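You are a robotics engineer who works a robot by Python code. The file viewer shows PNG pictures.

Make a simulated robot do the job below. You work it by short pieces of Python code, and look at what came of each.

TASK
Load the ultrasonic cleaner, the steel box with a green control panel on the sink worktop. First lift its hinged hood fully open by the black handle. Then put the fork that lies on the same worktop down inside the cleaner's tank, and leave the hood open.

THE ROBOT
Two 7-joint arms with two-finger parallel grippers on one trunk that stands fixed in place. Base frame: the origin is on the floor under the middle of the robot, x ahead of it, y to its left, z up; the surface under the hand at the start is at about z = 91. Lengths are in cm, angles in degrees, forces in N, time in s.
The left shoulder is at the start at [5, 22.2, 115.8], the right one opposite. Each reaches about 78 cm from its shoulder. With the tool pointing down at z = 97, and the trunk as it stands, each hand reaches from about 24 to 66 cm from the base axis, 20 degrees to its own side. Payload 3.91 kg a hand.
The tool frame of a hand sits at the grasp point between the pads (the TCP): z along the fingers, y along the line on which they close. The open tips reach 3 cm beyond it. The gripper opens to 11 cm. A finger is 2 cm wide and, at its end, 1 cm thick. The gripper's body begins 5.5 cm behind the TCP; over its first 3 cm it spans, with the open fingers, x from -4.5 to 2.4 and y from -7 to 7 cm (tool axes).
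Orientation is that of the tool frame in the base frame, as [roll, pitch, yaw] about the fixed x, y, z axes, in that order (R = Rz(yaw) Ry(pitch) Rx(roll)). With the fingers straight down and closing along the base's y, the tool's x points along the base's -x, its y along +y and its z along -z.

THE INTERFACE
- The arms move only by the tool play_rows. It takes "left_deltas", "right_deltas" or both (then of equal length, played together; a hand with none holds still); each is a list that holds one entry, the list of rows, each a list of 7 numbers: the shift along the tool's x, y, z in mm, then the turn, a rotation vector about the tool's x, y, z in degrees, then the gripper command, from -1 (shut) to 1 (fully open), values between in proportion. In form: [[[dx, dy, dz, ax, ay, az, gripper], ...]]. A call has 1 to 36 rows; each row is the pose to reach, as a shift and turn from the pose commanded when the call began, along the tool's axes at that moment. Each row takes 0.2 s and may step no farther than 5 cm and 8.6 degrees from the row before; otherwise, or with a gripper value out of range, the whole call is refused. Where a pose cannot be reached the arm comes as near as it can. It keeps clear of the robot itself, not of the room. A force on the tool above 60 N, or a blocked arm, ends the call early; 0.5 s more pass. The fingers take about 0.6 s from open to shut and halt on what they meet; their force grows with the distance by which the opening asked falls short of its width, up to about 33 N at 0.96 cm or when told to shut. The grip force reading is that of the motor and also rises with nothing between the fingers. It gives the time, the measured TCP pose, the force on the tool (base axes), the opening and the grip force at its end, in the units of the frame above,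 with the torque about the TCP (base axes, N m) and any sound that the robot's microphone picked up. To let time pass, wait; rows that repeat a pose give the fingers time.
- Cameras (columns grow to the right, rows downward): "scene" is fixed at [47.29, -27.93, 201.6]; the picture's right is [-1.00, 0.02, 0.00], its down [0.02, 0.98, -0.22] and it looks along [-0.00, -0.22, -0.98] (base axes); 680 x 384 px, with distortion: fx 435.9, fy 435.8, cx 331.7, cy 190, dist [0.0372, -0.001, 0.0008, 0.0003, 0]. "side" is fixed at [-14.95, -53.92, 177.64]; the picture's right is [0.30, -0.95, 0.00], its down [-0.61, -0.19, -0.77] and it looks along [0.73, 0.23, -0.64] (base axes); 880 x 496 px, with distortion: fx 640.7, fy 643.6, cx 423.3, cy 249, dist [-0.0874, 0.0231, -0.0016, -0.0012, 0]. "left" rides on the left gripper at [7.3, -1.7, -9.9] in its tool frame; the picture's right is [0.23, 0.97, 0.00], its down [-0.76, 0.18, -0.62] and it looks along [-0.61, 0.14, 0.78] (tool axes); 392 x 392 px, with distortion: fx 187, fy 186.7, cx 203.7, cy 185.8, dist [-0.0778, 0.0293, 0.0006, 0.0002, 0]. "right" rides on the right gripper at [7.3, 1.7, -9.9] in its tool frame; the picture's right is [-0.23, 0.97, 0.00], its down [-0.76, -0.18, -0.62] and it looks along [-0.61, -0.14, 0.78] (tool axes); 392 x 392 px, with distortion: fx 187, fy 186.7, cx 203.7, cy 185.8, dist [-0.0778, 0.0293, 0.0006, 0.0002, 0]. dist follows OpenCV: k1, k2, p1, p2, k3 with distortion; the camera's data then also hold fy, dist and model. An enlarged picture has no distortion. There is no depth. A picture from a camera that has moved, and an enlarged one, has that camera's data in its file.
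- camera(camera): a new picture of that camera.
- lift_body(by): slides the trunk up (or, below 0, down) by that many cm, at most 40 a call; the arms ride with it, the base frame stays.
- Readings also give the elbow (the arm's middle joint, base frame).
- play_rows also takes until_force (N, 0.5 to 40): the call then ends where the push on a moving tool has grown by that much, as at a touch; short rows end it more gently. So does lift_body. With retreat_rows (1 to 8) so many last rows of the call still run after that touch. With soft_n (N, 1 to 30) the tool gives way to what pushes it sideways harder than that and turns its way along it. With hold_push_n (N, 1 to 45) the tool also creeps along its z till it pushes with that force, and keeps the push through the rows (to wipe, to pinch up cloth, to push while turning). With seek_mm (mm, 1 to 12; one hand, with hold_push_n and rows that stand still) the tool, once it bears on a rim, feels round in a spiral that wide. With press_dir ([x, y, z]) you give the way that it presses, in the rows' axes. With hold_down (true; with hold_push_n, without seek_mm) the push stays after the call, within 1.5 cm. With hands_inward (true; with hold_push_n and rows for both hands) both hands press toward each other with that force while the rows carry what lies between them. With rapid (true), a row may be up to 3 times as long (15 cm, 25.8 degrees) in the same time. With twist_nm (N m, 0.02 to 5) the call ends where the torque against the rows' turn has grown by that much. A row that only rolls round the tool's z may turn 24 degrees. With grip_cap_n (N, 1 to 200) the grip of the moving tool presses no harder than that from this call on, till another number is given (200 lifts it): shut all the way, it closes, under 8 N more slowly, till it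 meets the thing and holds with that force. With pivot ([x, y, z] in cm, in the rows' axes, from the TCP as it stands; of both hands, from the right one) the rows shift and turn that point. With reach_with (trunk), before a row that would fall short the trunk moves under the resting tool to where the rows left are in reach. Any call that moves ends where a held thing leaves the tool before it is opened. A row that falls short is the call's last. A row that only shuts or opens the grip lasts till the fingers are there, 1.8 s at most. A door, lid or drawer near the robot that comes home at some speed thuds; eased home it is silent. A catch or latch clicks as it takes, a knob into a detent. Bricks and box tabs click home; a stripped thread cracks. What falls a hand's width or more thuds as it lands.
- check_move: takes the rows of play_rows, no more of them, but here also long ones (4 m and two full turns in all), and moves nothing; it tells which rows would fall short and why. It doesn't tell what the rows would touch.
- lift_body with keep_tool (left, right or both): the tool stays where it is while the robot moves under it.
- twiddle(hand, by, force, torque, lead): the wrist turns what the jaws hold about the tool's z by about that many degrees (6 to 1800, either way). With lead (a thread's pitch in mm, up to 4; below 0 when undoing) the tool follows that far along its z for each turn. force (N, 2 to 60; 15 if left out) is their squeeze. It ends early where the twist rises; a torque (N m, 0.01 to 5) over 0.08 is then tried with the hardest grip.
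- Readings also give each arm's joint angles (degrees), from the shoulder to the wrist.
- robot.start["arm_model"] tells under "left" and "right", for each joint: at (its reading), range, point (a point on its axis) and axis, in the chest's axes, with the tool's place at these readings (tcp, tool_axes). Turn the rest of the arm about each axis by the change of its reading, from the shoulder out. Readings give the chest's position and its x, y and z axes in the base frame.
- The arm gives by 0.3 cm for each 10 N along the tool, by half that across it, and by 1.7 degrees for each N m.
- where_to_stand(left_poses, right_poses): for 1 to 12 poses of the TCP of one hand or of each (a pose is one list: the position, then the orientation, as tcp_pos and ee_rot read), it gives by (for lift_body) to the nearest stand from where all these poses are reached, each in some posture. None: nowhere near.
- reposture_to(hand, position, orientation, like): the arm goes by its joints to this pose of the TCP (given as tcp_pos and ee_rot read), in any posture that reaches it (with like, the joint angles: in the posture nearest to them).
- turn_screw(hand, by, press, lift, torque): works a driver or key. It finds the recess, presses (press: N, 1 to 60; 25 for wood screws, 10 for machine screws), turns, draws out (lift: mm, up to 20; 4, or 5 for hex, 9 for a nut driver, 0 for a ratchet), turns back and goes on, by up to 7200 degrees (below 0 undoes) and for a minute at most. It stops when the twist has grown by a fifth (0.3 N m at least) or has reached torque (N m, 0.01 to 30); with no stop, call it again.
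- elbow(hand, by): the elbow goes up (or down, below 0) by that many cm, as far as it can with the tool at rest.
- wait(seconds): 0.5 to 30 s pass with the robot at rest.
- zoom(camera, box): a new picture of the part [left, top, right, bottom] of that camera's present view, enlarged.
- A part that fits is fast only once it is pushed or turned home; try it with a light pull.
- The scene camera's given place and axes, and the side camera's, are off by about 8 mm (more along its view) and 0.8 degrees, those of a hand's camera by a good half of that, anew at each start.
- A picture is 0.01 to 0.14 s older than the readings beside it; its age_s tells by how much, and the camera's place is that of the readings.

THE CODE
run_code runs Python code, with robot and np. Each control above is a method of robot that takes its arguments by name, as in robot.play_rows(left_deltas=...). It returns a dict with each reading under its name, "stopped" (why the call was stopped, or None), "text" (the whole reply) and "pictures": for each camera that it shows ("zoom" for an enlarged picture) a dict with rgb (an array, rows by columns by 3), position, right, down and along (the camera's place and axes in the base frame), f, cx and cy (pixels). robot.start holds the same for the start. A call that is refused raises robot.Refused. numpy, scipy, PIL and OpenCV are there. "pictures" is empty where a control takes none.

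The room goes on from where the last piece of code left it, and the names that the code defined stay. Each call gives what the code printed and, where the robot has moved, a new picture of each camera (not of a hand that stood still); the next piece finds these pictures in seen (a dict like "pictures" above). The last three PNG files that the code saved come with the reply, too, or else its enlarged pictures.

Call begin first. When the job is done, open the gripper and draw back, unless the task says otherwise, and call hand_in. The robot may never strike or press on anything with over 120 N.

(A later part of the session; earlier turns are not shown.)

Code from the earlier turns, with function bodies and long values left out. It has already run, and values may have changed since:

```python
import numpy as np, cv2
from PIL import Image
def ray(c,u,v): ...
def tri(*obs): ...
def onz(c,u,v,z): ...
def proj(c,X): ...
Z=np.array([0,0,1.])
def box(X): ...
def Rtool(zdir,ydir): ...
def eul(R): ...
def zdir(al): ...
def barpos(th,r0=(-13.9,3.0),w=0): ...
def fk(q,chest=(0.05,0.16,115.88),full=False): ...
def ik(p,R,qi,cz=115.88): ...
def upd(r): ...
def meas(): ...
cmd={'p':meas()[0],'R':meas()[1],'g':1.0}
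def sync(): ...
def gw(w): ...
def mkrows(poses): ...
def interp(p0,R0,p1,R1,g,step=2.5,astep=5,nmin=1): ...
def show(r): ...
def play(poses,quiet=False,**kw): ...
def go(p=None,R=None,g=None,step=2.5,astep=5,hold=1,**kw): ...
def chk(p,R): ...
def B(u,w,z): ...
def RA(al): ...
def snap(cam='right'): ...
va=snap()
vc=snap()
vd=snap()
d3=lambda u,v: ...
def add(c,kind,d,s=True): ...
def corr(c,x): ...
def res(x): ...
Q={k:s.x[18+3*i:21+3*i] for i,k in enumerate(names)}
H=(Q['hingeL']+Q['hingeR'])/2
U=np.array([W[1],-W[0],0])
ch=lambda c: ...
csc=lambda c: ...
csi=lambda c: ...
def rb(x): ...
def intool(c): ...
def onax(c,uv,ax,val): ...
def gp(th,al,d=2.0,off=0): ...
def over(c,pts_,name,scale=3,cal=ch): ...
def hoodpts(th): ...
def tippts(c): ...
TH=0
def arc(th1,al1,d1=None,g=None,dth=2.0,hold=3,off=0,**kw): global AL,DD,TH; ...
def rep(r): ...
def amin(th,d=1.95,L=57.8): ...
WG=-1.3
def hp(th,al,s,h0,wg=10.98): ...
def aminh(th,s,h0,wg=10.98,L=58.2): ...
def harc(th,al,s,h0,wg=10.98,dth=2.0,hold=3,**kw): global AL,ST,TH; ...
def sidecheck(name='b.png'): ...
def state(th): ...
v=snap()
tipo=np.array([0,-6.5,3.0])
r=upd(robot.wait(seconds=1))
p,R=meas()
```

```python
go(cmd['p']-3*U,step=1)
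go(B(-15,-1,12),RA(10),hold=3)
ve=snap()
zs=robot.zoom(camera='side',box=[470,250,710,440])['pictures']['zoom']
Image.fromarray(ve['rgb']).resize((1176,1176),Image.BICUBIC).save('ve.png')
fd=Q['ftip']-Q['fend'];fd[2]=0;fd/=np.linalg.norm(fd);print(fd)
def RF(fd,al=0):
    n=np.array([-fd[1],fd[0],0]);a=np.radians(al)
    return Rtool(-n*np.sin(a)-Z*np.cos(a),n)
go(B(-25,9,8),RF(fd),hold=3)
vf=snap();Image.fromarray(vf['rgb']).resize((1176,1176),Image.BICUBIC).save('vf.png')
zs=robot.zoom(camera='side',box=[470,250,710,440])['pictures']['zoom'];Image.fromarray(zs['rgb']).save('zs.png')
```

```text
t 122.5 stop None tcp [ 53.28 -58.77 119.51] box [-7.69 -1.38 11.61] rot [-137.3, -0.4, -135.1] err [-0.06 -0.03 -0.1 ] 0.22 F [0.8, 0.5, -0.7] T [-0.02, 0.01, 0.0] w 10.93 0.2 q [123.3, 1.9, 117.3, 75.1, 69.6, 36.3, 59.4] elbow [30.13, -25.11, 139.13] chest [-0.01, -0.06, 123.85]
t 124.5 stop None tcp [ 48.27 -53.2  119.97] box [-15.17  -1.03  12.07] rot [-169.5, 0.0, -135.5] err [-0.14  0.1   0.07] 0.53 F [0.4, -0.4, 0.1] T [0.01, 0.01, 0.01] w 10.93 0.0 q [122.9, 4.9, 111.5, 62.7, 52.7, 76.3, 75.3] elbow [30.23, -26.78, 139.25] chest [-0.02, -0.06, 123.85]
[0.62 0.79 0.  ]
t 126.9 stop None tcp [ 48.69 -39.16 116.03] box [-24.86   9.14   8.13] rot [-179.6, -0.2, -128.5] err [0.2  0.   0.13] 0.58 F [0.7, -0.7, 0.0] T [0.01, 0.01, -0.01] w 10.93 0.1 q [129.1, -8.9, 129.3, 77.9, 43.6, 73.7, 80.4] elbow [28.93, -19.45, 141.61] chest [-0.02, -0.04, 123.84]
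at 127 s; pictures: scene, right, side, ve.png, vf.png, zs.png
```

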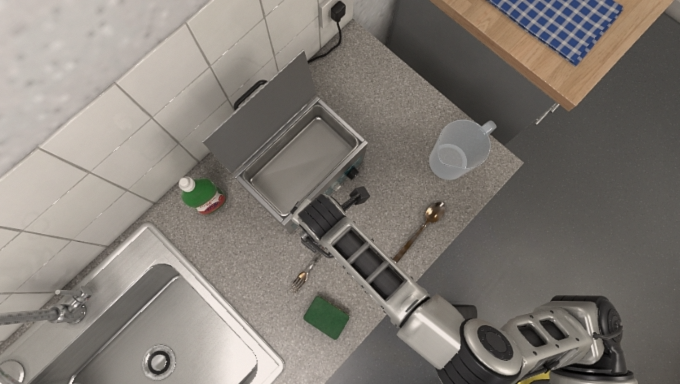

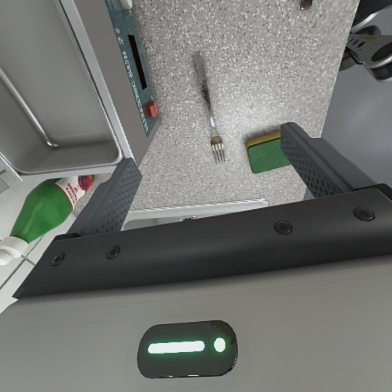

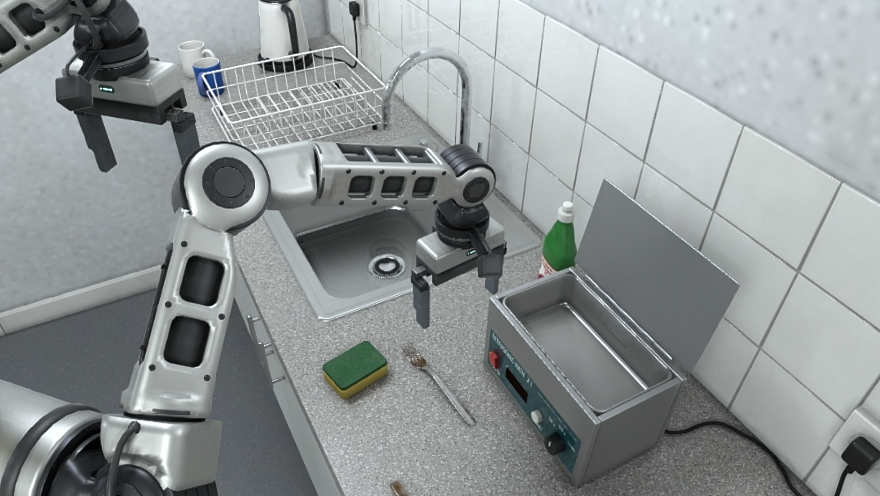

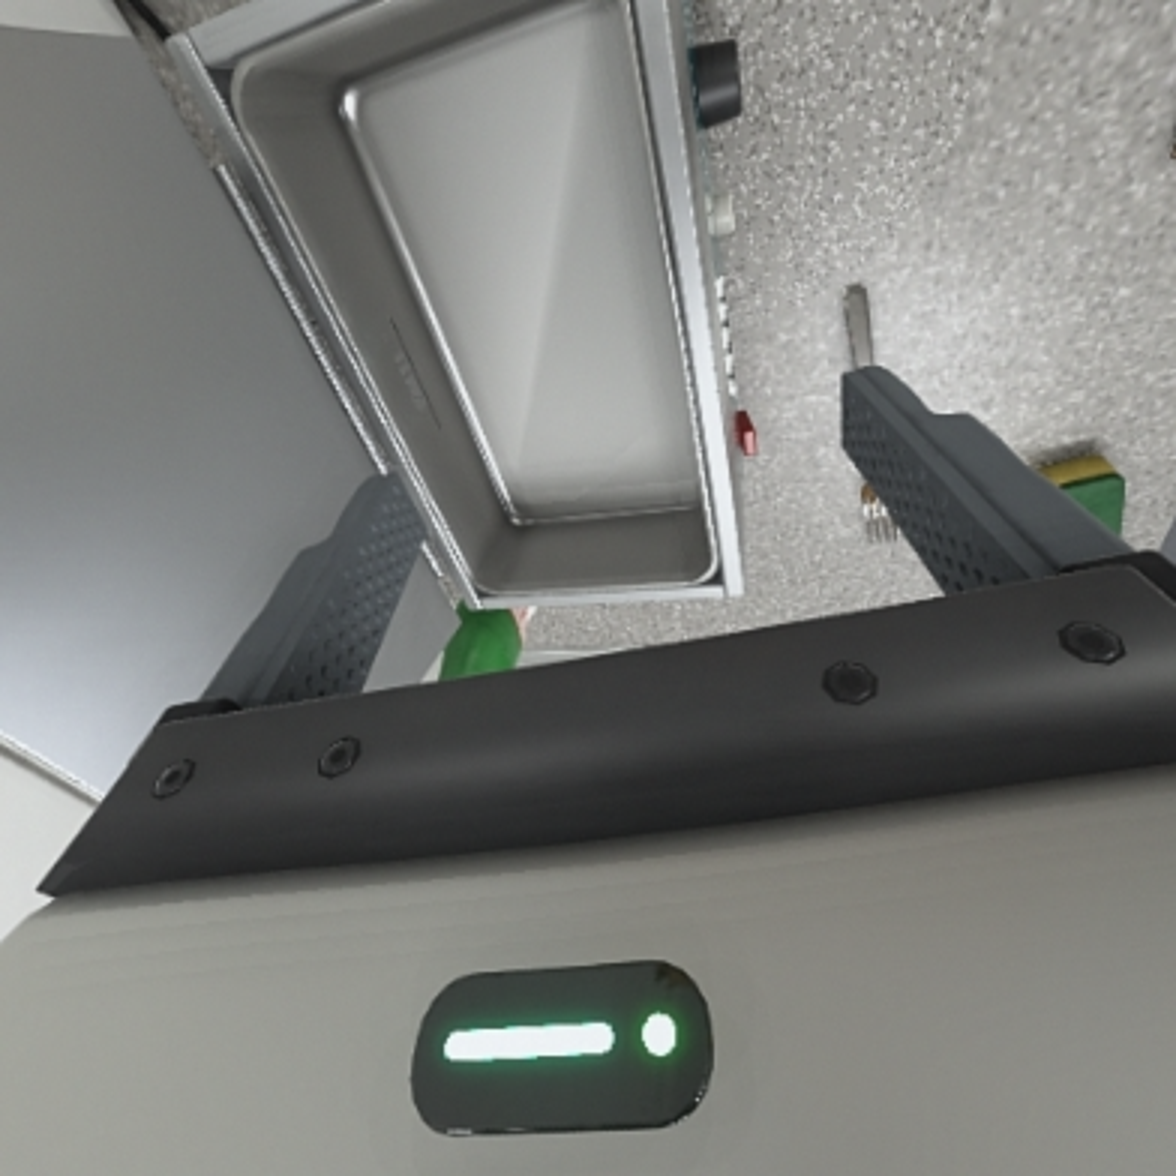

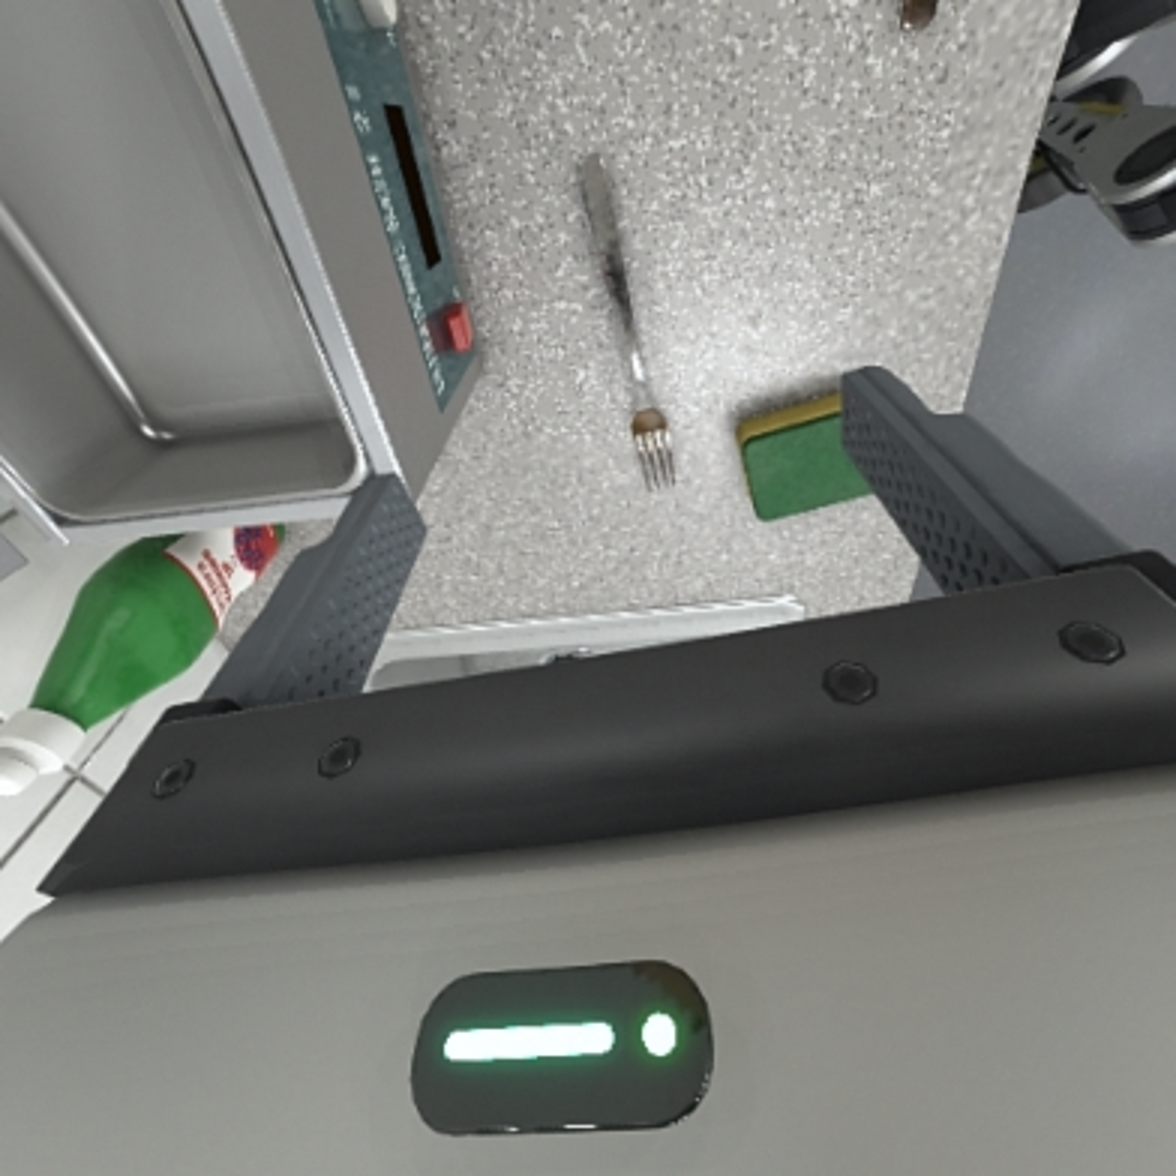

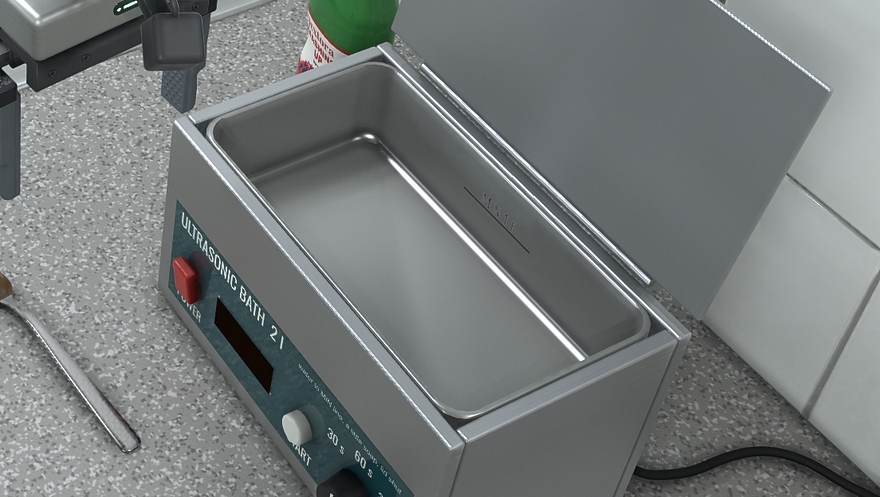

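```python
E,Fv,Sd=ch(ve),ch(vf),csi(zs)
X,e=tri((E,*d3(517,523)),(Fv,*d3(152,437)),(Sd,370,137));print('floor BL',box(X),e)
X,e=tri((E,*d3(740,595)),(Sd,176,120));print('body FL',box(X),e)
for n,uv in dict(back=(300,235),back2=(430,490),front=(668,270),front2=(705,500),left=(600,586),right=(330,22)).items(): print(n,box(onz(E,*d3(*uv),H[2]-0.8)))
for zf in (-6.5,-7.5): print('floor BR',box(onz(E,*d3(345,100),H[2]+zf)))
fe,e=tri((Fv,*d3(590,155)),(E,*d3(855,286)),(ch(vc),*d3(640,113)),(ch(vd),*d3(628,543)),(Sd,133,449));print('end',fe,box(fe),e)
ft,e=tri((Fv,*d3(661,488)),(E,*d3(883,540)),(ch(va),*d3(813,462)),(ch(vd),*d3(396,615)));print('tip',ft,box(ft),e,np.linalg.norm(ft-fe))
fn,e=tri((Fv,*d3(645,405)),(ch(va),*d3(806,404)),(ch(vd),*d3(462,598)),(Sd,14,299));print('neck',fn,box(fn),e)
sw,e=tri((Fv,*d3(458,328)),(E,*d3(749,433)),(Sd,183,280));print('switch',box(sw),e)
print('sponge',box(onz(Fv,*d3(742,445),93.8)),box(onz(Fv,*d3(762,520),93.8)))
# gripper body extent
ct=intool(ch(vf))
for uv in ((40,890),(160,722),(1130,568)): print([onax(ct,uv,0,x) for x in (2.0,2.4,3)])
```

```text
floor BL [-1.99 11.4  -6.54] [0.12, 0.11, 0.15]
body FL [-16.31  13.21  -0.54] [0.06, 0.06]
back [-1.36 -7.36 -0.8 ]
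back2 [-1.45  4.86 -0.8 ]
front [-15.29  -3.1   -0.8 ]
front2 [-15.25   7.1   -0.8 ]
left [-8.79 12.18 -0.8 ]
right [ -6.15 -12.45  -0.8 ]
floor BR [ -2.25 -11.37  -6.5 ]
floor BR [ -1.67 -11.49  -7.5 ]
end [ 45.08 -43.66  91.07] [-24.2    3.42 -16.83] [0.03, 0.12, 0.11, 0.18, 0.08]
tip [ 57.31 -28.31  91.94] [-26.51  22.9  -15.96] [0.24, 0.16, 0.14, 0.07] 19.638778403070763
neck [ 53.31 -33.19  92.37] [-25.85  16.63 -15.53] [0.11, 0.07, 0.17, 0.3]
switch [-17.08   9.55 -11.13] [0.2, 0.16, 0.06]
sponge [-31.69  19.4  -14.1 ] [-33.25  25.32 -14.1 ]
[array([ 2.  , -6.  , -7.06]), array([ 2.4 , -5.38, -7.25]), array([ 3.  , -4.46, -7.52])]
[array([ 2.  , -6.05, -4.96]), array([ 2.4 , -5.43, -5.32]), array([ 3.  , -4.5 , -5.86])]
[array([ 2.  ,  5.98, -4.97]), array([ 2.4 ,  5.61, -5.33]), array([ 3.  ,  5.04, -5.86])]
at 127 s; pictures: none, as the robot has not moved
```

```python
fd=ft-fe;fd[2]=0;fd/=np.linalg.norm(fd)
gpt=fe+fd*9.6;RG=RF(fd,2);print(gpt,box(gpt))
def tipto(X,z,R): return np.array([X[0],X[1],z])-3*R[:,2]
go(tipto(gpt,112,RG)-1.0*U,RG,gw(3.4),hold=3)
go(tipto(gpt,95.5,RG),RG,step=1.0,hold=3,until_force=5)
v=snap();over(v,[fe,fn,ft,np.r_[gpt[:2],91.9]]+tippts(v),'a.png')
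z=robot.zoom(camera='side',box=[370,260,570,440])
```

```text
[ 51.06 -36.15  91.07] [-25.33  12.95 -16.83]
t 128.8 stop None tcp [ 50.27 -35.46 114.98] box [-26.38  12.87   7.08] rot [-177.6, 0.0, -128.6] err [-0.01 -0.09 -0.02] 0.4 F [0.2, 1.1, 0.2] T [0.0, 0.02, 0.03] w 8.87 0.1 q [131.8, -10.9, 138.0, 79.4, 39.1, 67.7, 88.1] elbow [27.98, -17.83, 142.09] chest [-0.02, -0.05, 123.85]
t 136.4 stop None tcp [ 51.19 -36.04  98.47] box [-25.32  13.12  -9.43] rot [-177.7, -0.1, -128.5] err [ 0.21  0.04 -0.03] 0.32 F [-0.3, -0.4, 0.8] T [-0.01, -0.04, 0.01] w 3.45 0.1 q [110.3, -9.9, 137.3, 78.2, 55.9, 53.4, 79.8] elbow [33.31, -18.37, 132.96] chest [-0.03, 0.16, 123.9]
at 136 s; pictures: scene, right, side, a.png
```

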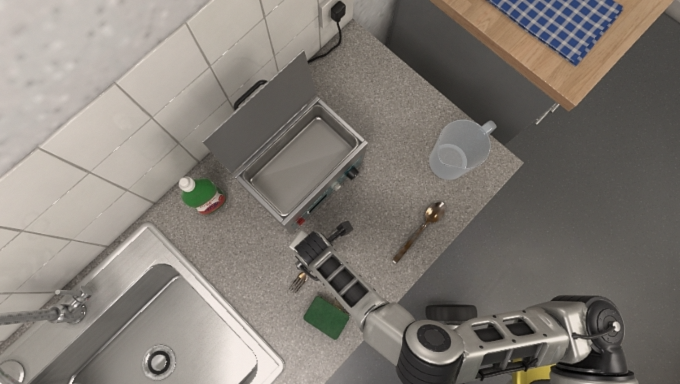

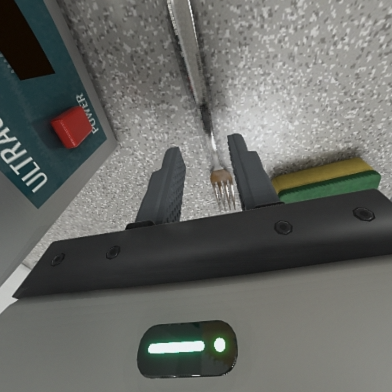

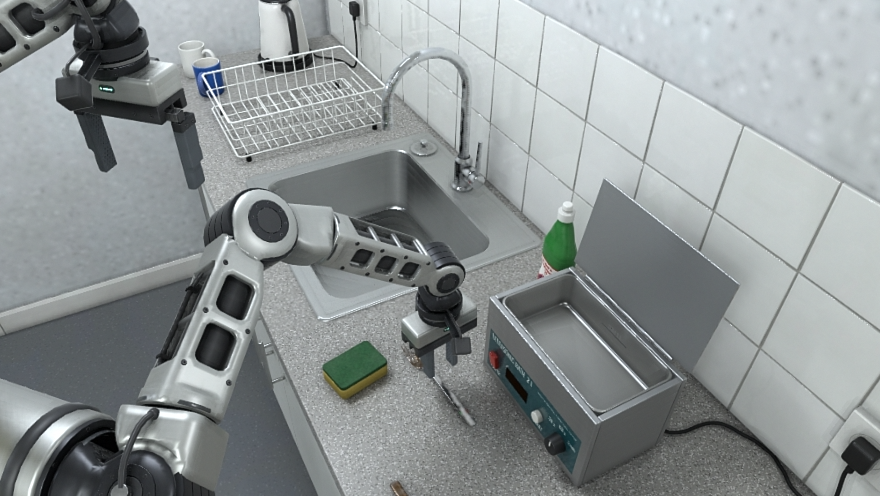

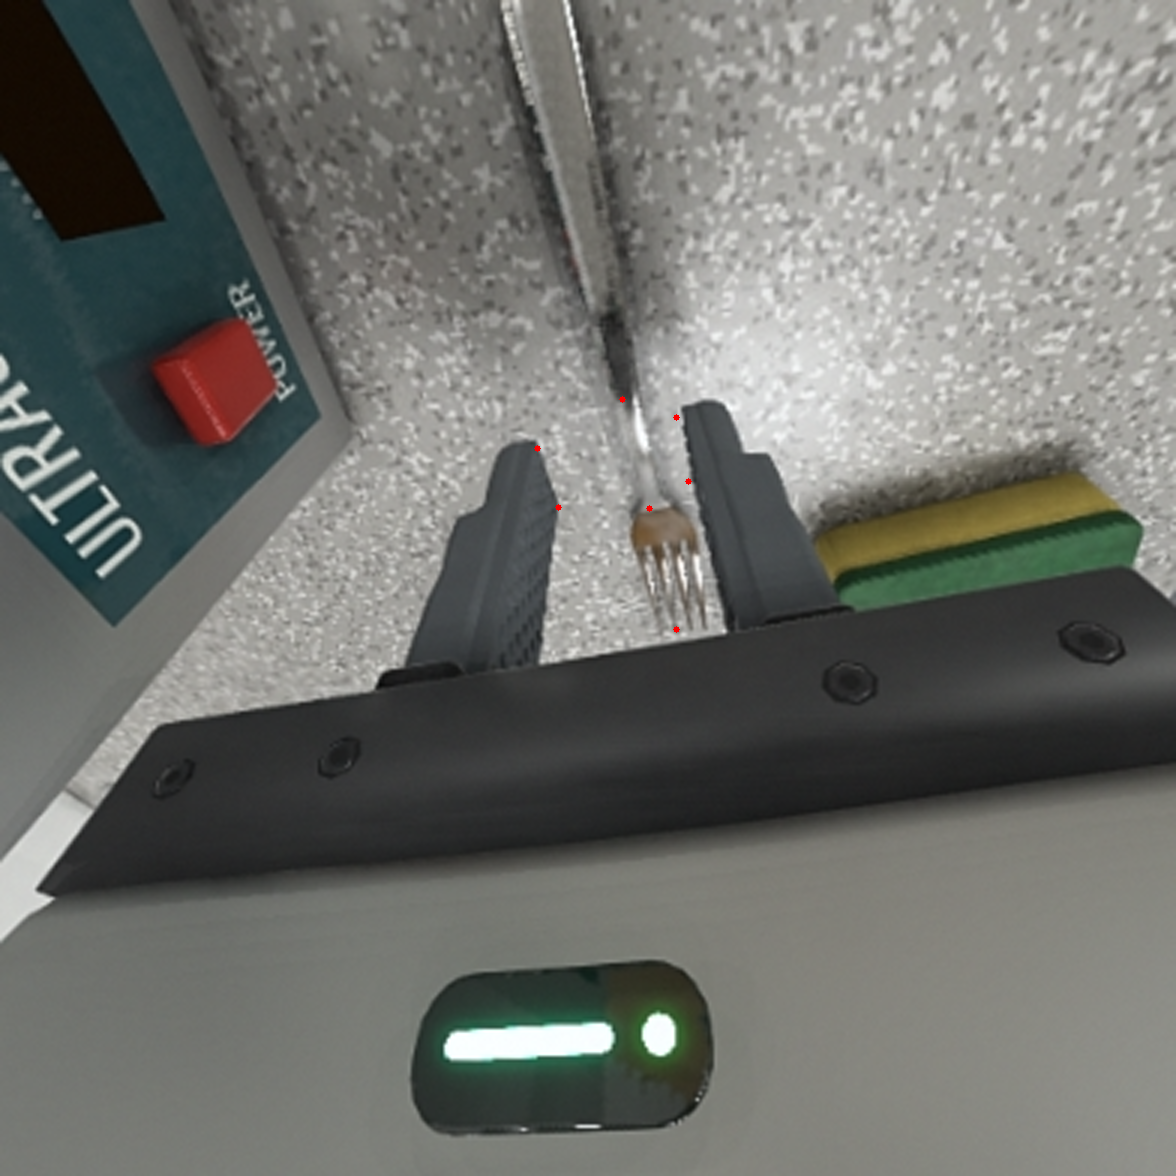

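```python
gpt=fe+fd*8.9
r=go(tipto(gpt,92.0,RG),RG,step=0.6,hold=2,until_force=4)
if not r['stopped']:
    r=go(tipto(gpt,90.5,RG),RG,step=0.12,hold=2,until_force=3.5)
p,R=meas();print('tip z',(p+3*R[:,2])[2])
ztop=(p+3*R[:,2])[2]
if r['stopped']:
    go(cmd['p']+np.array([0,0,0.25]),RG,hold=2)
    r=play([(cmd['p'],cmd['R'],-1.0)]*10,grip_cap_n=15)
v=snap();over(v,[],'a.png')
```

```text
t 138.4 stop None tcp [ 50.65 -36.56  94.95] box [-25.33  12.37 -12.95] rot [-177.7, -0.1, -128.5] err [ 0.1   0.07 -0.05] 0.32 F [0.0, 0.1, 0.1] T [0.0, -0.03, 0.02] w 3.45 0.0 q [105.2, -9.8, 135.9, 77.4, 61.1, 51.7, 76.8] elbow [34.12, -18.5, 130.0] chest [-0.07, 0.0, 123.9]
t: 140.8
left_tcp_pos: [33.58, -6.42, 141.05]
left_ee_rot: [179.9, -0.1, 180.0]
left_ft_force: [0.6, 0.0, -0.2]
left_ft_torque: [0.03, 0.02, -0.03]
left_grip_width: 11.01
left_grip_force: 0.1
left_joint angles: [139.9, -5.9, -86.5, 52.9, -45.7, 115.3, -109.0]
left_elbow: [23.89, 17.55, 146.4]
right_tcp_pos: [50.72, -36.68, 94.11]
right_ee_rot: [-177.7, -0.1, -128.5]
right_ft_force: [0.1, 0.5, 0.5]
right_ft_torque: [0.01, 0.01, 0.0]
right_grip_width: 3.43
right_grip_force: 0.1
right_joint angles: [104.0, -9.4, 136.2, 76.6, 61.5, 51.1, 76.8]
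right_elbow: [34.19, -18.76, 129.74]
right joints allow a turn about the tool's z of: [100.0, -250.0]
trunk travel left (down, up): [-48.0, 0.2]
chest position: [-0.07, -0.01, 123.9]
chest axes: [[1.0, 0.0, 0.0], [0.0, 1.0, 0.0], [0.0, 0.0, 1.0]]
stopped in row 9 (right hand): the force on the tool changed by as much as was asked; the commanded pose now lies on the row's line, as far along as the tool got
t 140.8 stop stopped in row 9 (right hand): the force on the tool changed by as much as was asked; the commanded pose now lies on the row's line, as far along as the tool got tcp [ 50.72 -36.68  94.11] box [-25.19  12.33 -13.79] rot [-177.7, -0.1, -128.5] err [0. 0. 0.] 0.0 F [0.1, 0.5, 0.5] T [0.01, 0.01, 0.0] w 3.43 0.1 q [104.0, -9.4, 136.2, 76.6, 61.5, 51.1, 76.8] elbow [34.19, -18.76, 129.74] chest [-0.07, -0.01, 123.9]
tip z 91.11242138023579
t 141.5 stop None tcp [ 50.78 -36.55  94.39] box [-25.24  12.47 -13.51] rot [-178.2, 0.2, -128.6] err [0.06 0.13 0.03] 0.29 F [-0.6, 0.5, -0.5] T [0.02, 0.01, 0.0] w 3.44 0.0 q [103.8, -9.7, 135.0, 76.7, 62.9, 52.4, 76.0] elbow [34.11, -18.31, 129.55] chest [-0.06, -0.06, 123.75]
t 145.1 stop None tcp [ 50.79 -36.54  94.4 ] box [-25.24  12.48 -13.5 ] rot [-178.3, 0.4, -128.7] err [0.07 0.14 0.04] 0.53 F [0.1, 0.0, -0.1] T [0.02, 0.01, 0.0] w 0.9 14.2 q [103.8, -9.7, 135.1, 76.7, 62.9, 52.4, 76.0] elbow [34.11, -18.31, 129.55] chest [-0.06, -0.04, 123.75]
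at 145 s; pictures: scene, right, side, a.png
```

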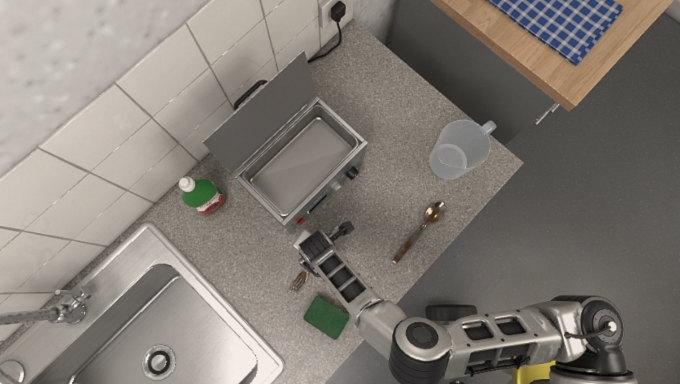

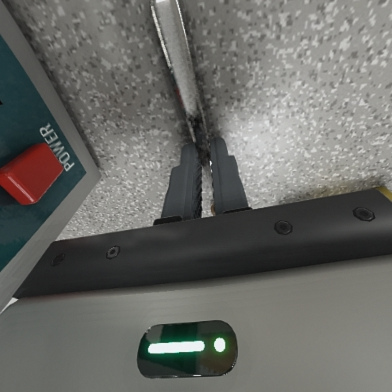

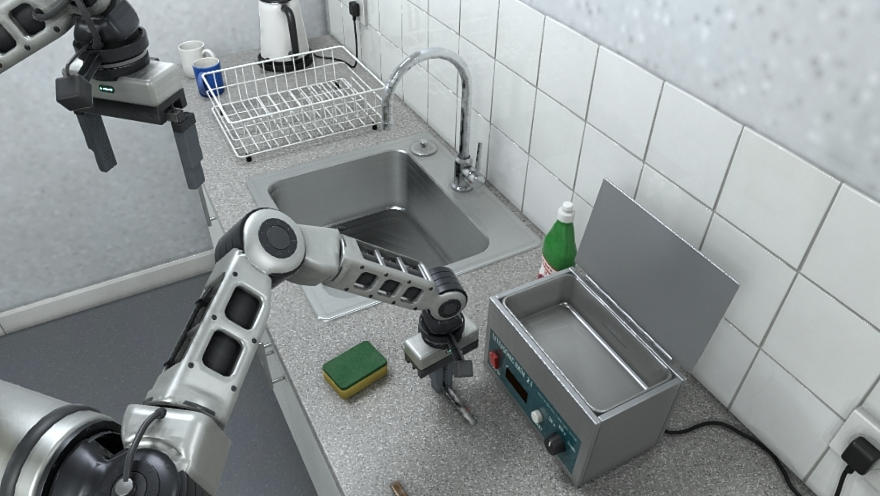

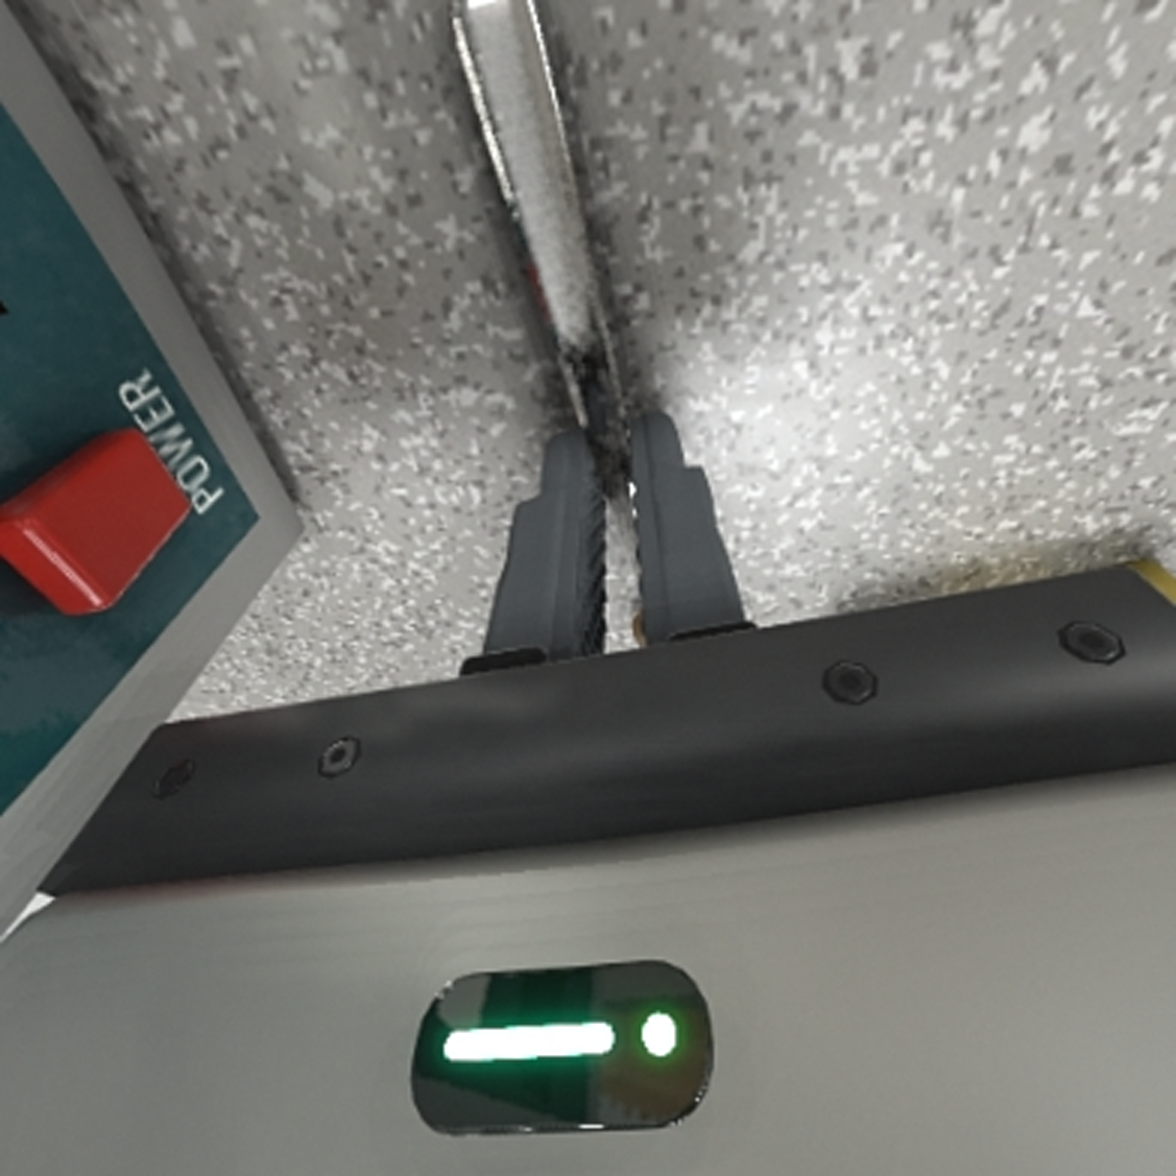

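```python
pg,Rg=meas();forkT=[Rg.T@(X-pg) for X in (fe,fn,ft)];print(forkT)
r=go(cmd['p']+np.array([0,0,3.0])-0.3*U,step=0.5,hold=3)
def forkpts():
    p,R=meas();return [p+R@x for x in forkT]
v=snap();over(v,forkpts(),'a.png')
z=robot.zoom(camera='side',box=[370,290,520,440]);over(z['pictures']['zoom'],forkpts(),'b.png',1,csi)
```

```text
[array([9.15, 0.1 , 3.26]), array([-4.17,  0.19,  2.05]), array([-10.48,   0.14,   2.53])]
t 147.2 stop None tcp [ 50.57 -36.38  97.35] box [-25.51  12.44 -10.55] rot [-178.2, 0.2, -128.7] err [ 0.06  0.09 -0.01] 0.33 F [-0.2, 0.7, 0.8] T [-0.02, -0.01, -0.04] w 0.9 13.8 q [107.6, -11.4, 133.6, 79.3, 61.9, 55.0, 75.9] elbow [33.7, -17.95, 131.2] chest [-0.06, -0.04, 123.75]
at 147 s; pictures: scene, right, side, a.png, b.png
```

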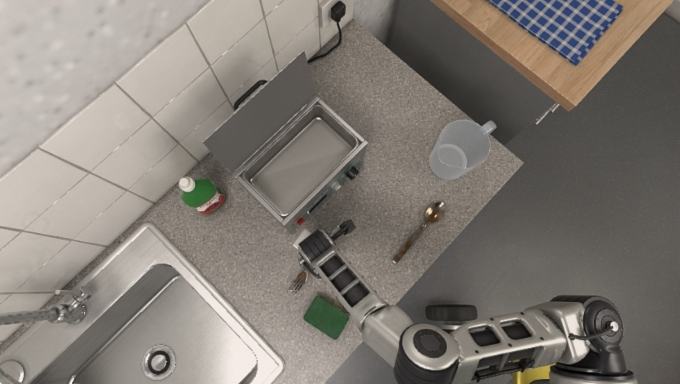

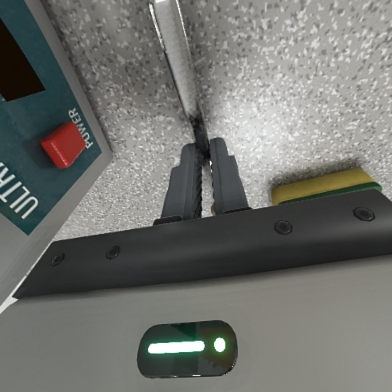

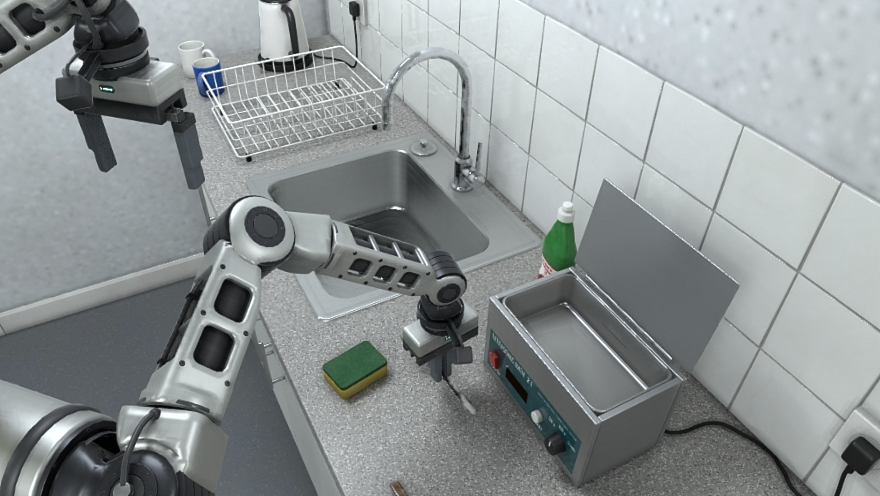

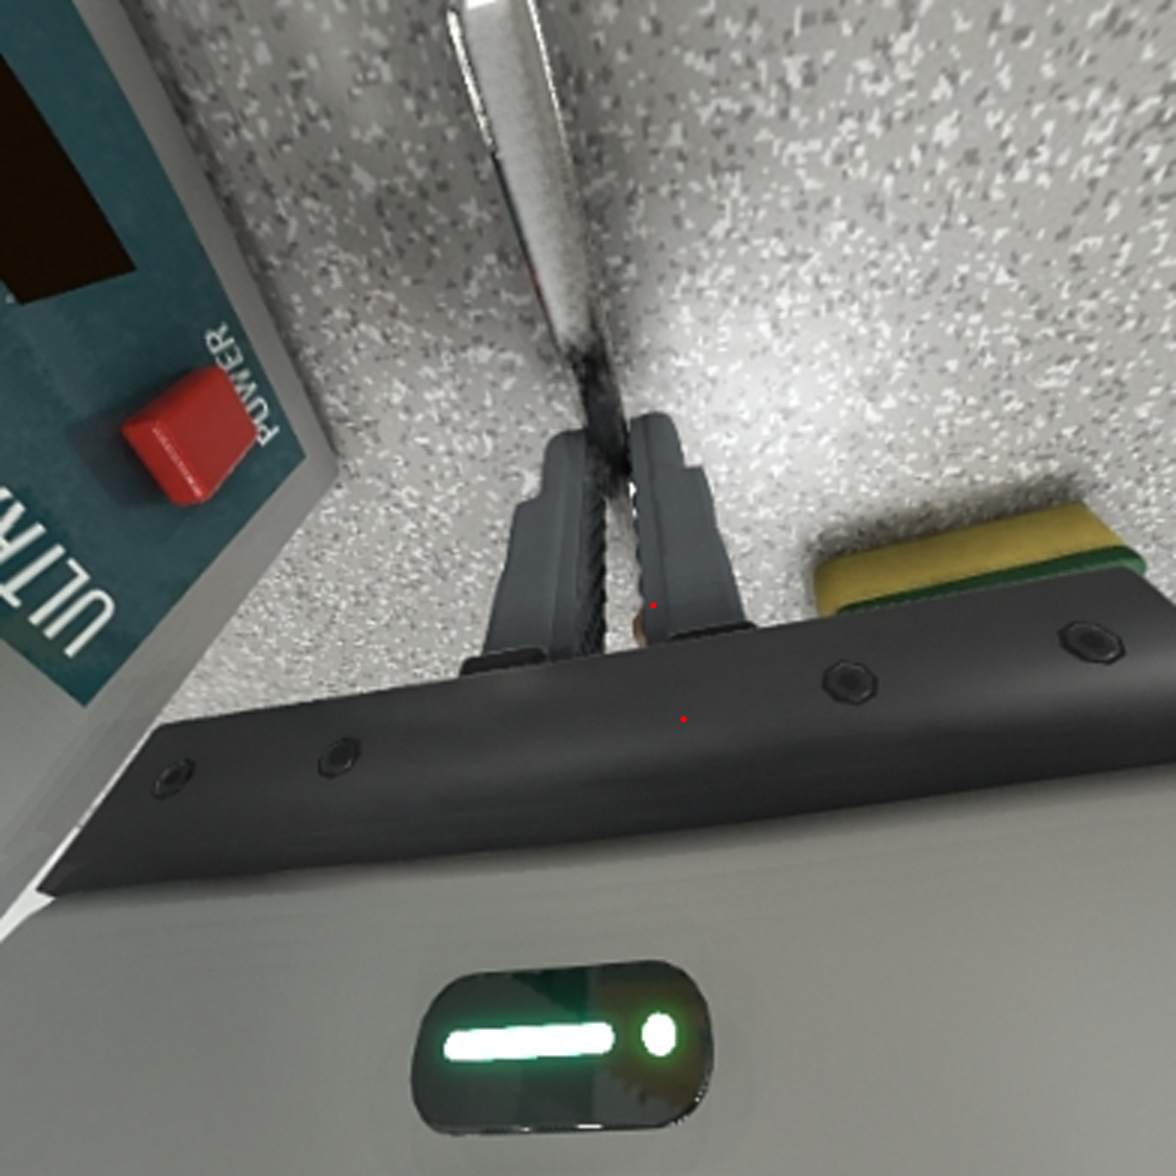

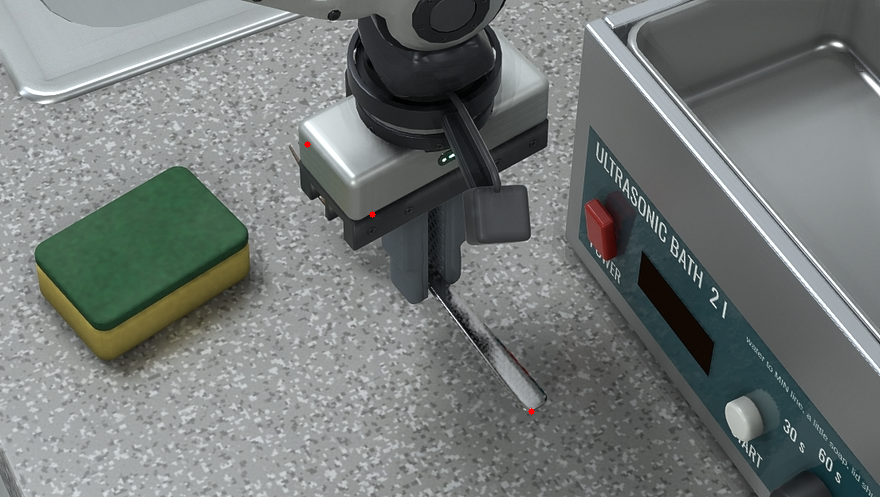

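```python
RP=RA(5)
r=go(np.r_[cmd['p'][:2],117.0]-1.0*U,step=2.0,hold=1)
tp=lambda z:B(-9.8,-0.67,z)-3*RP[:,2]
print(chk(tp(5),RP),chk(tp(-7),RP))
if not r['stopped']:
    r=go(tp(5),RP,step=1.5,hold=3)
    r=go(tp(1.0),RP,step=0.8,hold=3,until_force=4)
print([box(x) for x in forkpts()])
v=snap();over(v,forkpts(),'a.png')
z=robot.zoom(camera='side',box=[470,230,710,440]);over(z['pictures']['zoom'],forkpts(),'b.png',1,csi)
```

```text
t 150.3 stop None tcp [ 49.78 -35.83 117.04] box [-26.46  12.26   9.14] rot [-178.1, 0.4, -128.6] err [-0.03 -0.07  0.04] 0.42 F [0.2, 0.0, -0.6] T [0.02, 0.04, 0.0] w 0.9 13.6 q [132.9, -11.3, 135.1, 78.7, 40.1, 71.6, 86.6] elbow [27.83, -17.92, 143.12] chest [-0.0, 0.05, 123.72]
every row is in reach every row is in reach
t 153.8 stop None tcp [ 51.91 -56.71 115.87] box [-10.11  -0.91   7.97] rot [-175.1, 0.1, -135.2] err [-0.2  -0.13 -0.02] 0.19 F [0.6, -0.8, -0.8] T [0.01, -0.02, 0.0] w 0.9 13.9 q [112.9, 23.2, 122.1, 29.7, 44.5, 85.3, 88.5] elbow [30.0, -35.4, 133.11] chest [0.01, 0.05, 123.68]
t 156.2 stop None tcp [ 51.89 -56.53 111.8 ] box [-10.26  -0.79   3.9 ] rot [-175.0, 0.1, -135.1] err [-0.22  0.05 -0.09] 0.24 F [0.3, 0.6, -1.6] T [-0.02, 0.02, -0.01] w 0.9 13.9 q [110.4, 21.3, 123.2, 35.6, 46.3, 79.4, 86.3] elbow [30.88, -34.43, 132.36] chest [0.01, 0.06, 123.68]
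[array([-10.04,  -9.93,   0.63]), array([-10.28,   3.38,   1.85]), array([-10.21,   9.69,   1.39])]
at 156 s; pictures: scene, right, side, a.png, b.png
```

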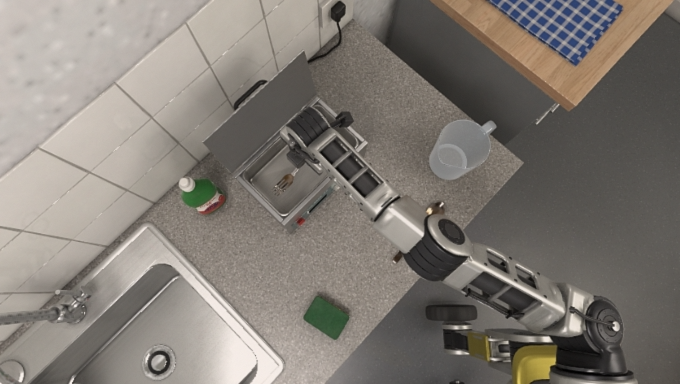

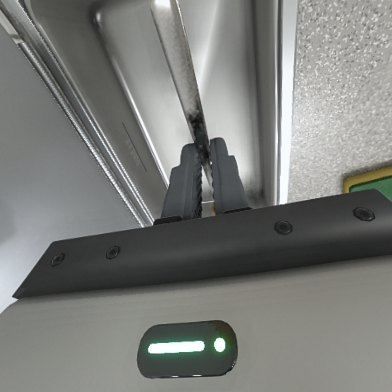

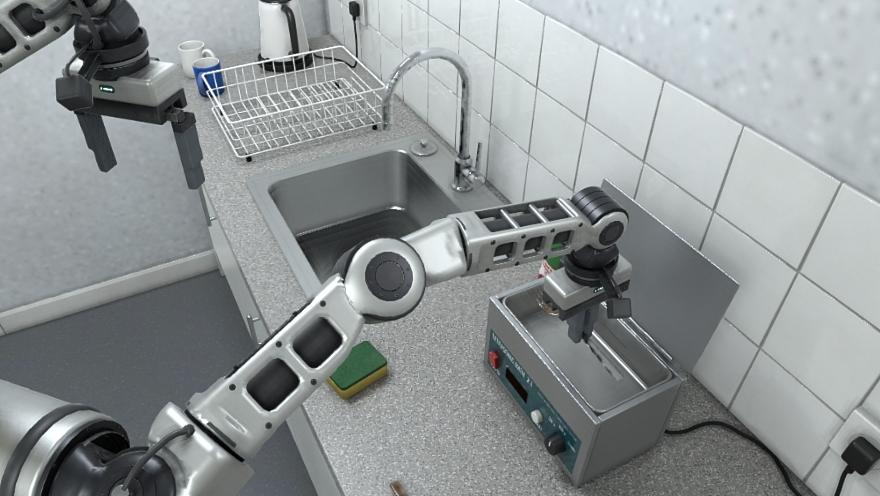

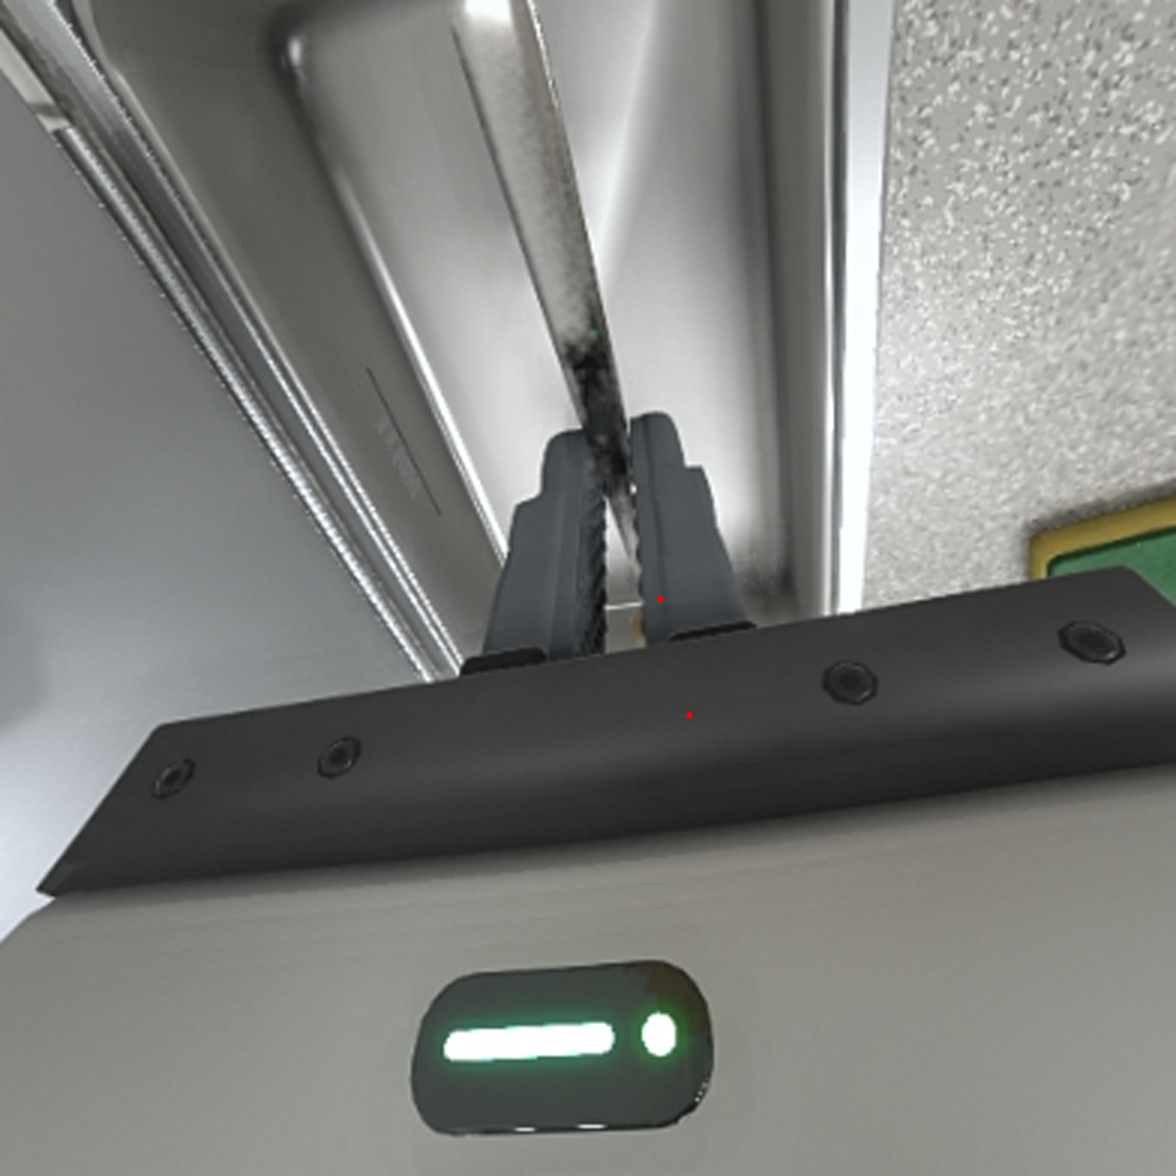

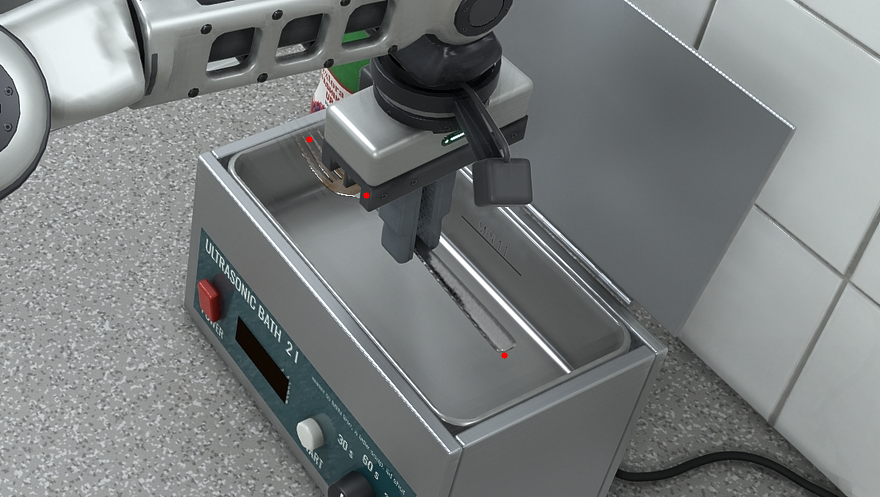

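```python
tp=lambda z:B(-9.4,-0.67,z)-3*RP[:,2]
r=go(tp(-5.5),RP,step=0.6,hold=2,until_force=4)
if not r['stopped']:
    r=go(tp(-7.4),RP,step=0.1,hold=2,until_force=3)
p,R=meas();print('tip',box(p+3*R[:,2]),[box(x) for x in forkpts()])
r=upd(robot.wait(seconds=1));print(r['right_ft_force'],r['right_ft_torque'])
v=snap();over(v,[],'a.png')
z=robot.zoom(camera='side',box=[470,230,710,440]);over(z['pictures']['zoom'],forkpts(),'b.png',1,csi)
```

```text
t 159.4 stop None tcp [ 52.36 -56.82 105.35] box [-9.72 -0.66 -2.55] rot [-175.0, 0.1, -135.1] err [-0.04  0.05 -0.04] 0.24 F [0.6, 0.3, -1.0] T [0.03, 0.03, 0.0] w 0.9 13.3 q [102.9, 22.2, 125.7, 35.5, 49.6, 73.4, 85.7] elbow [31.79, -35.34, 128.54] chest [-0.0, 0.06, 123.68]
t: 162.6
left_tcp_pos: [33.58, -6.41, 141.05]
left_ee_rot: [179.9, -0.1, 180.0]
left_ft_force: [-0.2, -0.3, 0.4]
left_ft_torque: [0.03, 0.01, 0.01]
left_grip_width: 11.01
left_grip_force: 0.0
left_joint angles: [139.9, -6.0, -86.5, 52.8, -45.7, 115.3, -109.1]
left_elbow: [23.82, 17.22, 146.34]
right_tcp_pos: [52.23, -56.87, 104.3]
right_ee_rot: [-175.0, 0.1, -135.1]
right_ft_force: [0.3, -0.5, 0.7]
right_ft_torque: [0.05, -0.02, 0.02]
right_grip_width: 0.9
right_grip_force: 14.3
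right_joint angles: [101.9, 22.4, 126.1, 35.5, 50.2, 72.6, 85.5]
right_elbow: [31.65, -34.91, 128.13]
right joints allow a turn about the tool's z of: [90.0, -260.0]
trunk travel left (down, up): [-48.0, 0.2]
chest position: [-0.0, 0.07, 123.67]
chest axes: [[1.0, 0.0, 0.0001], [0.0, 1.0, 0.0], [-0.0001, 0.0, 1.0]]
stopped in row 13 (right hand): the force on the tool changed by as much as was asked; the commanded pose now lies on the row's line, as far along as the tool got
t 162.6 stop stopped in row 13 (right hand): the force on the tool changed by as much as was asked; the commanded pose now lies on the row's line, as far along as the tool got tcp [ 52.23 -56.87 104.3 ] box [-9.78 -0.79 -3.6 ] rot [-175.0, 0.1, -135.1] err [0. 0. 0.] 0.0 F [0.3, -0.5, 0.7] T [0.05, -0.02, 0.02] w 0.9 14.3 q [101.9, 22.4, 126.1, 35.5, 50.2, 72.6, 85.5] elbow [31.65, -34.91, 128.13] chest [-0.0, 0.07, 123.67]
tip [-9.51 -0.78 -6.59] [array([-9.56, -9.93, -6.87]), array([-9.8 ,  3.39, -5.65]), array([-9.73,  9.69, -6.11])]
[0.3, 0.0, 0.0] [0.05, 0.01, 0.03]
at 164 s; pictures: scene, right, side, a.png, b.png
```

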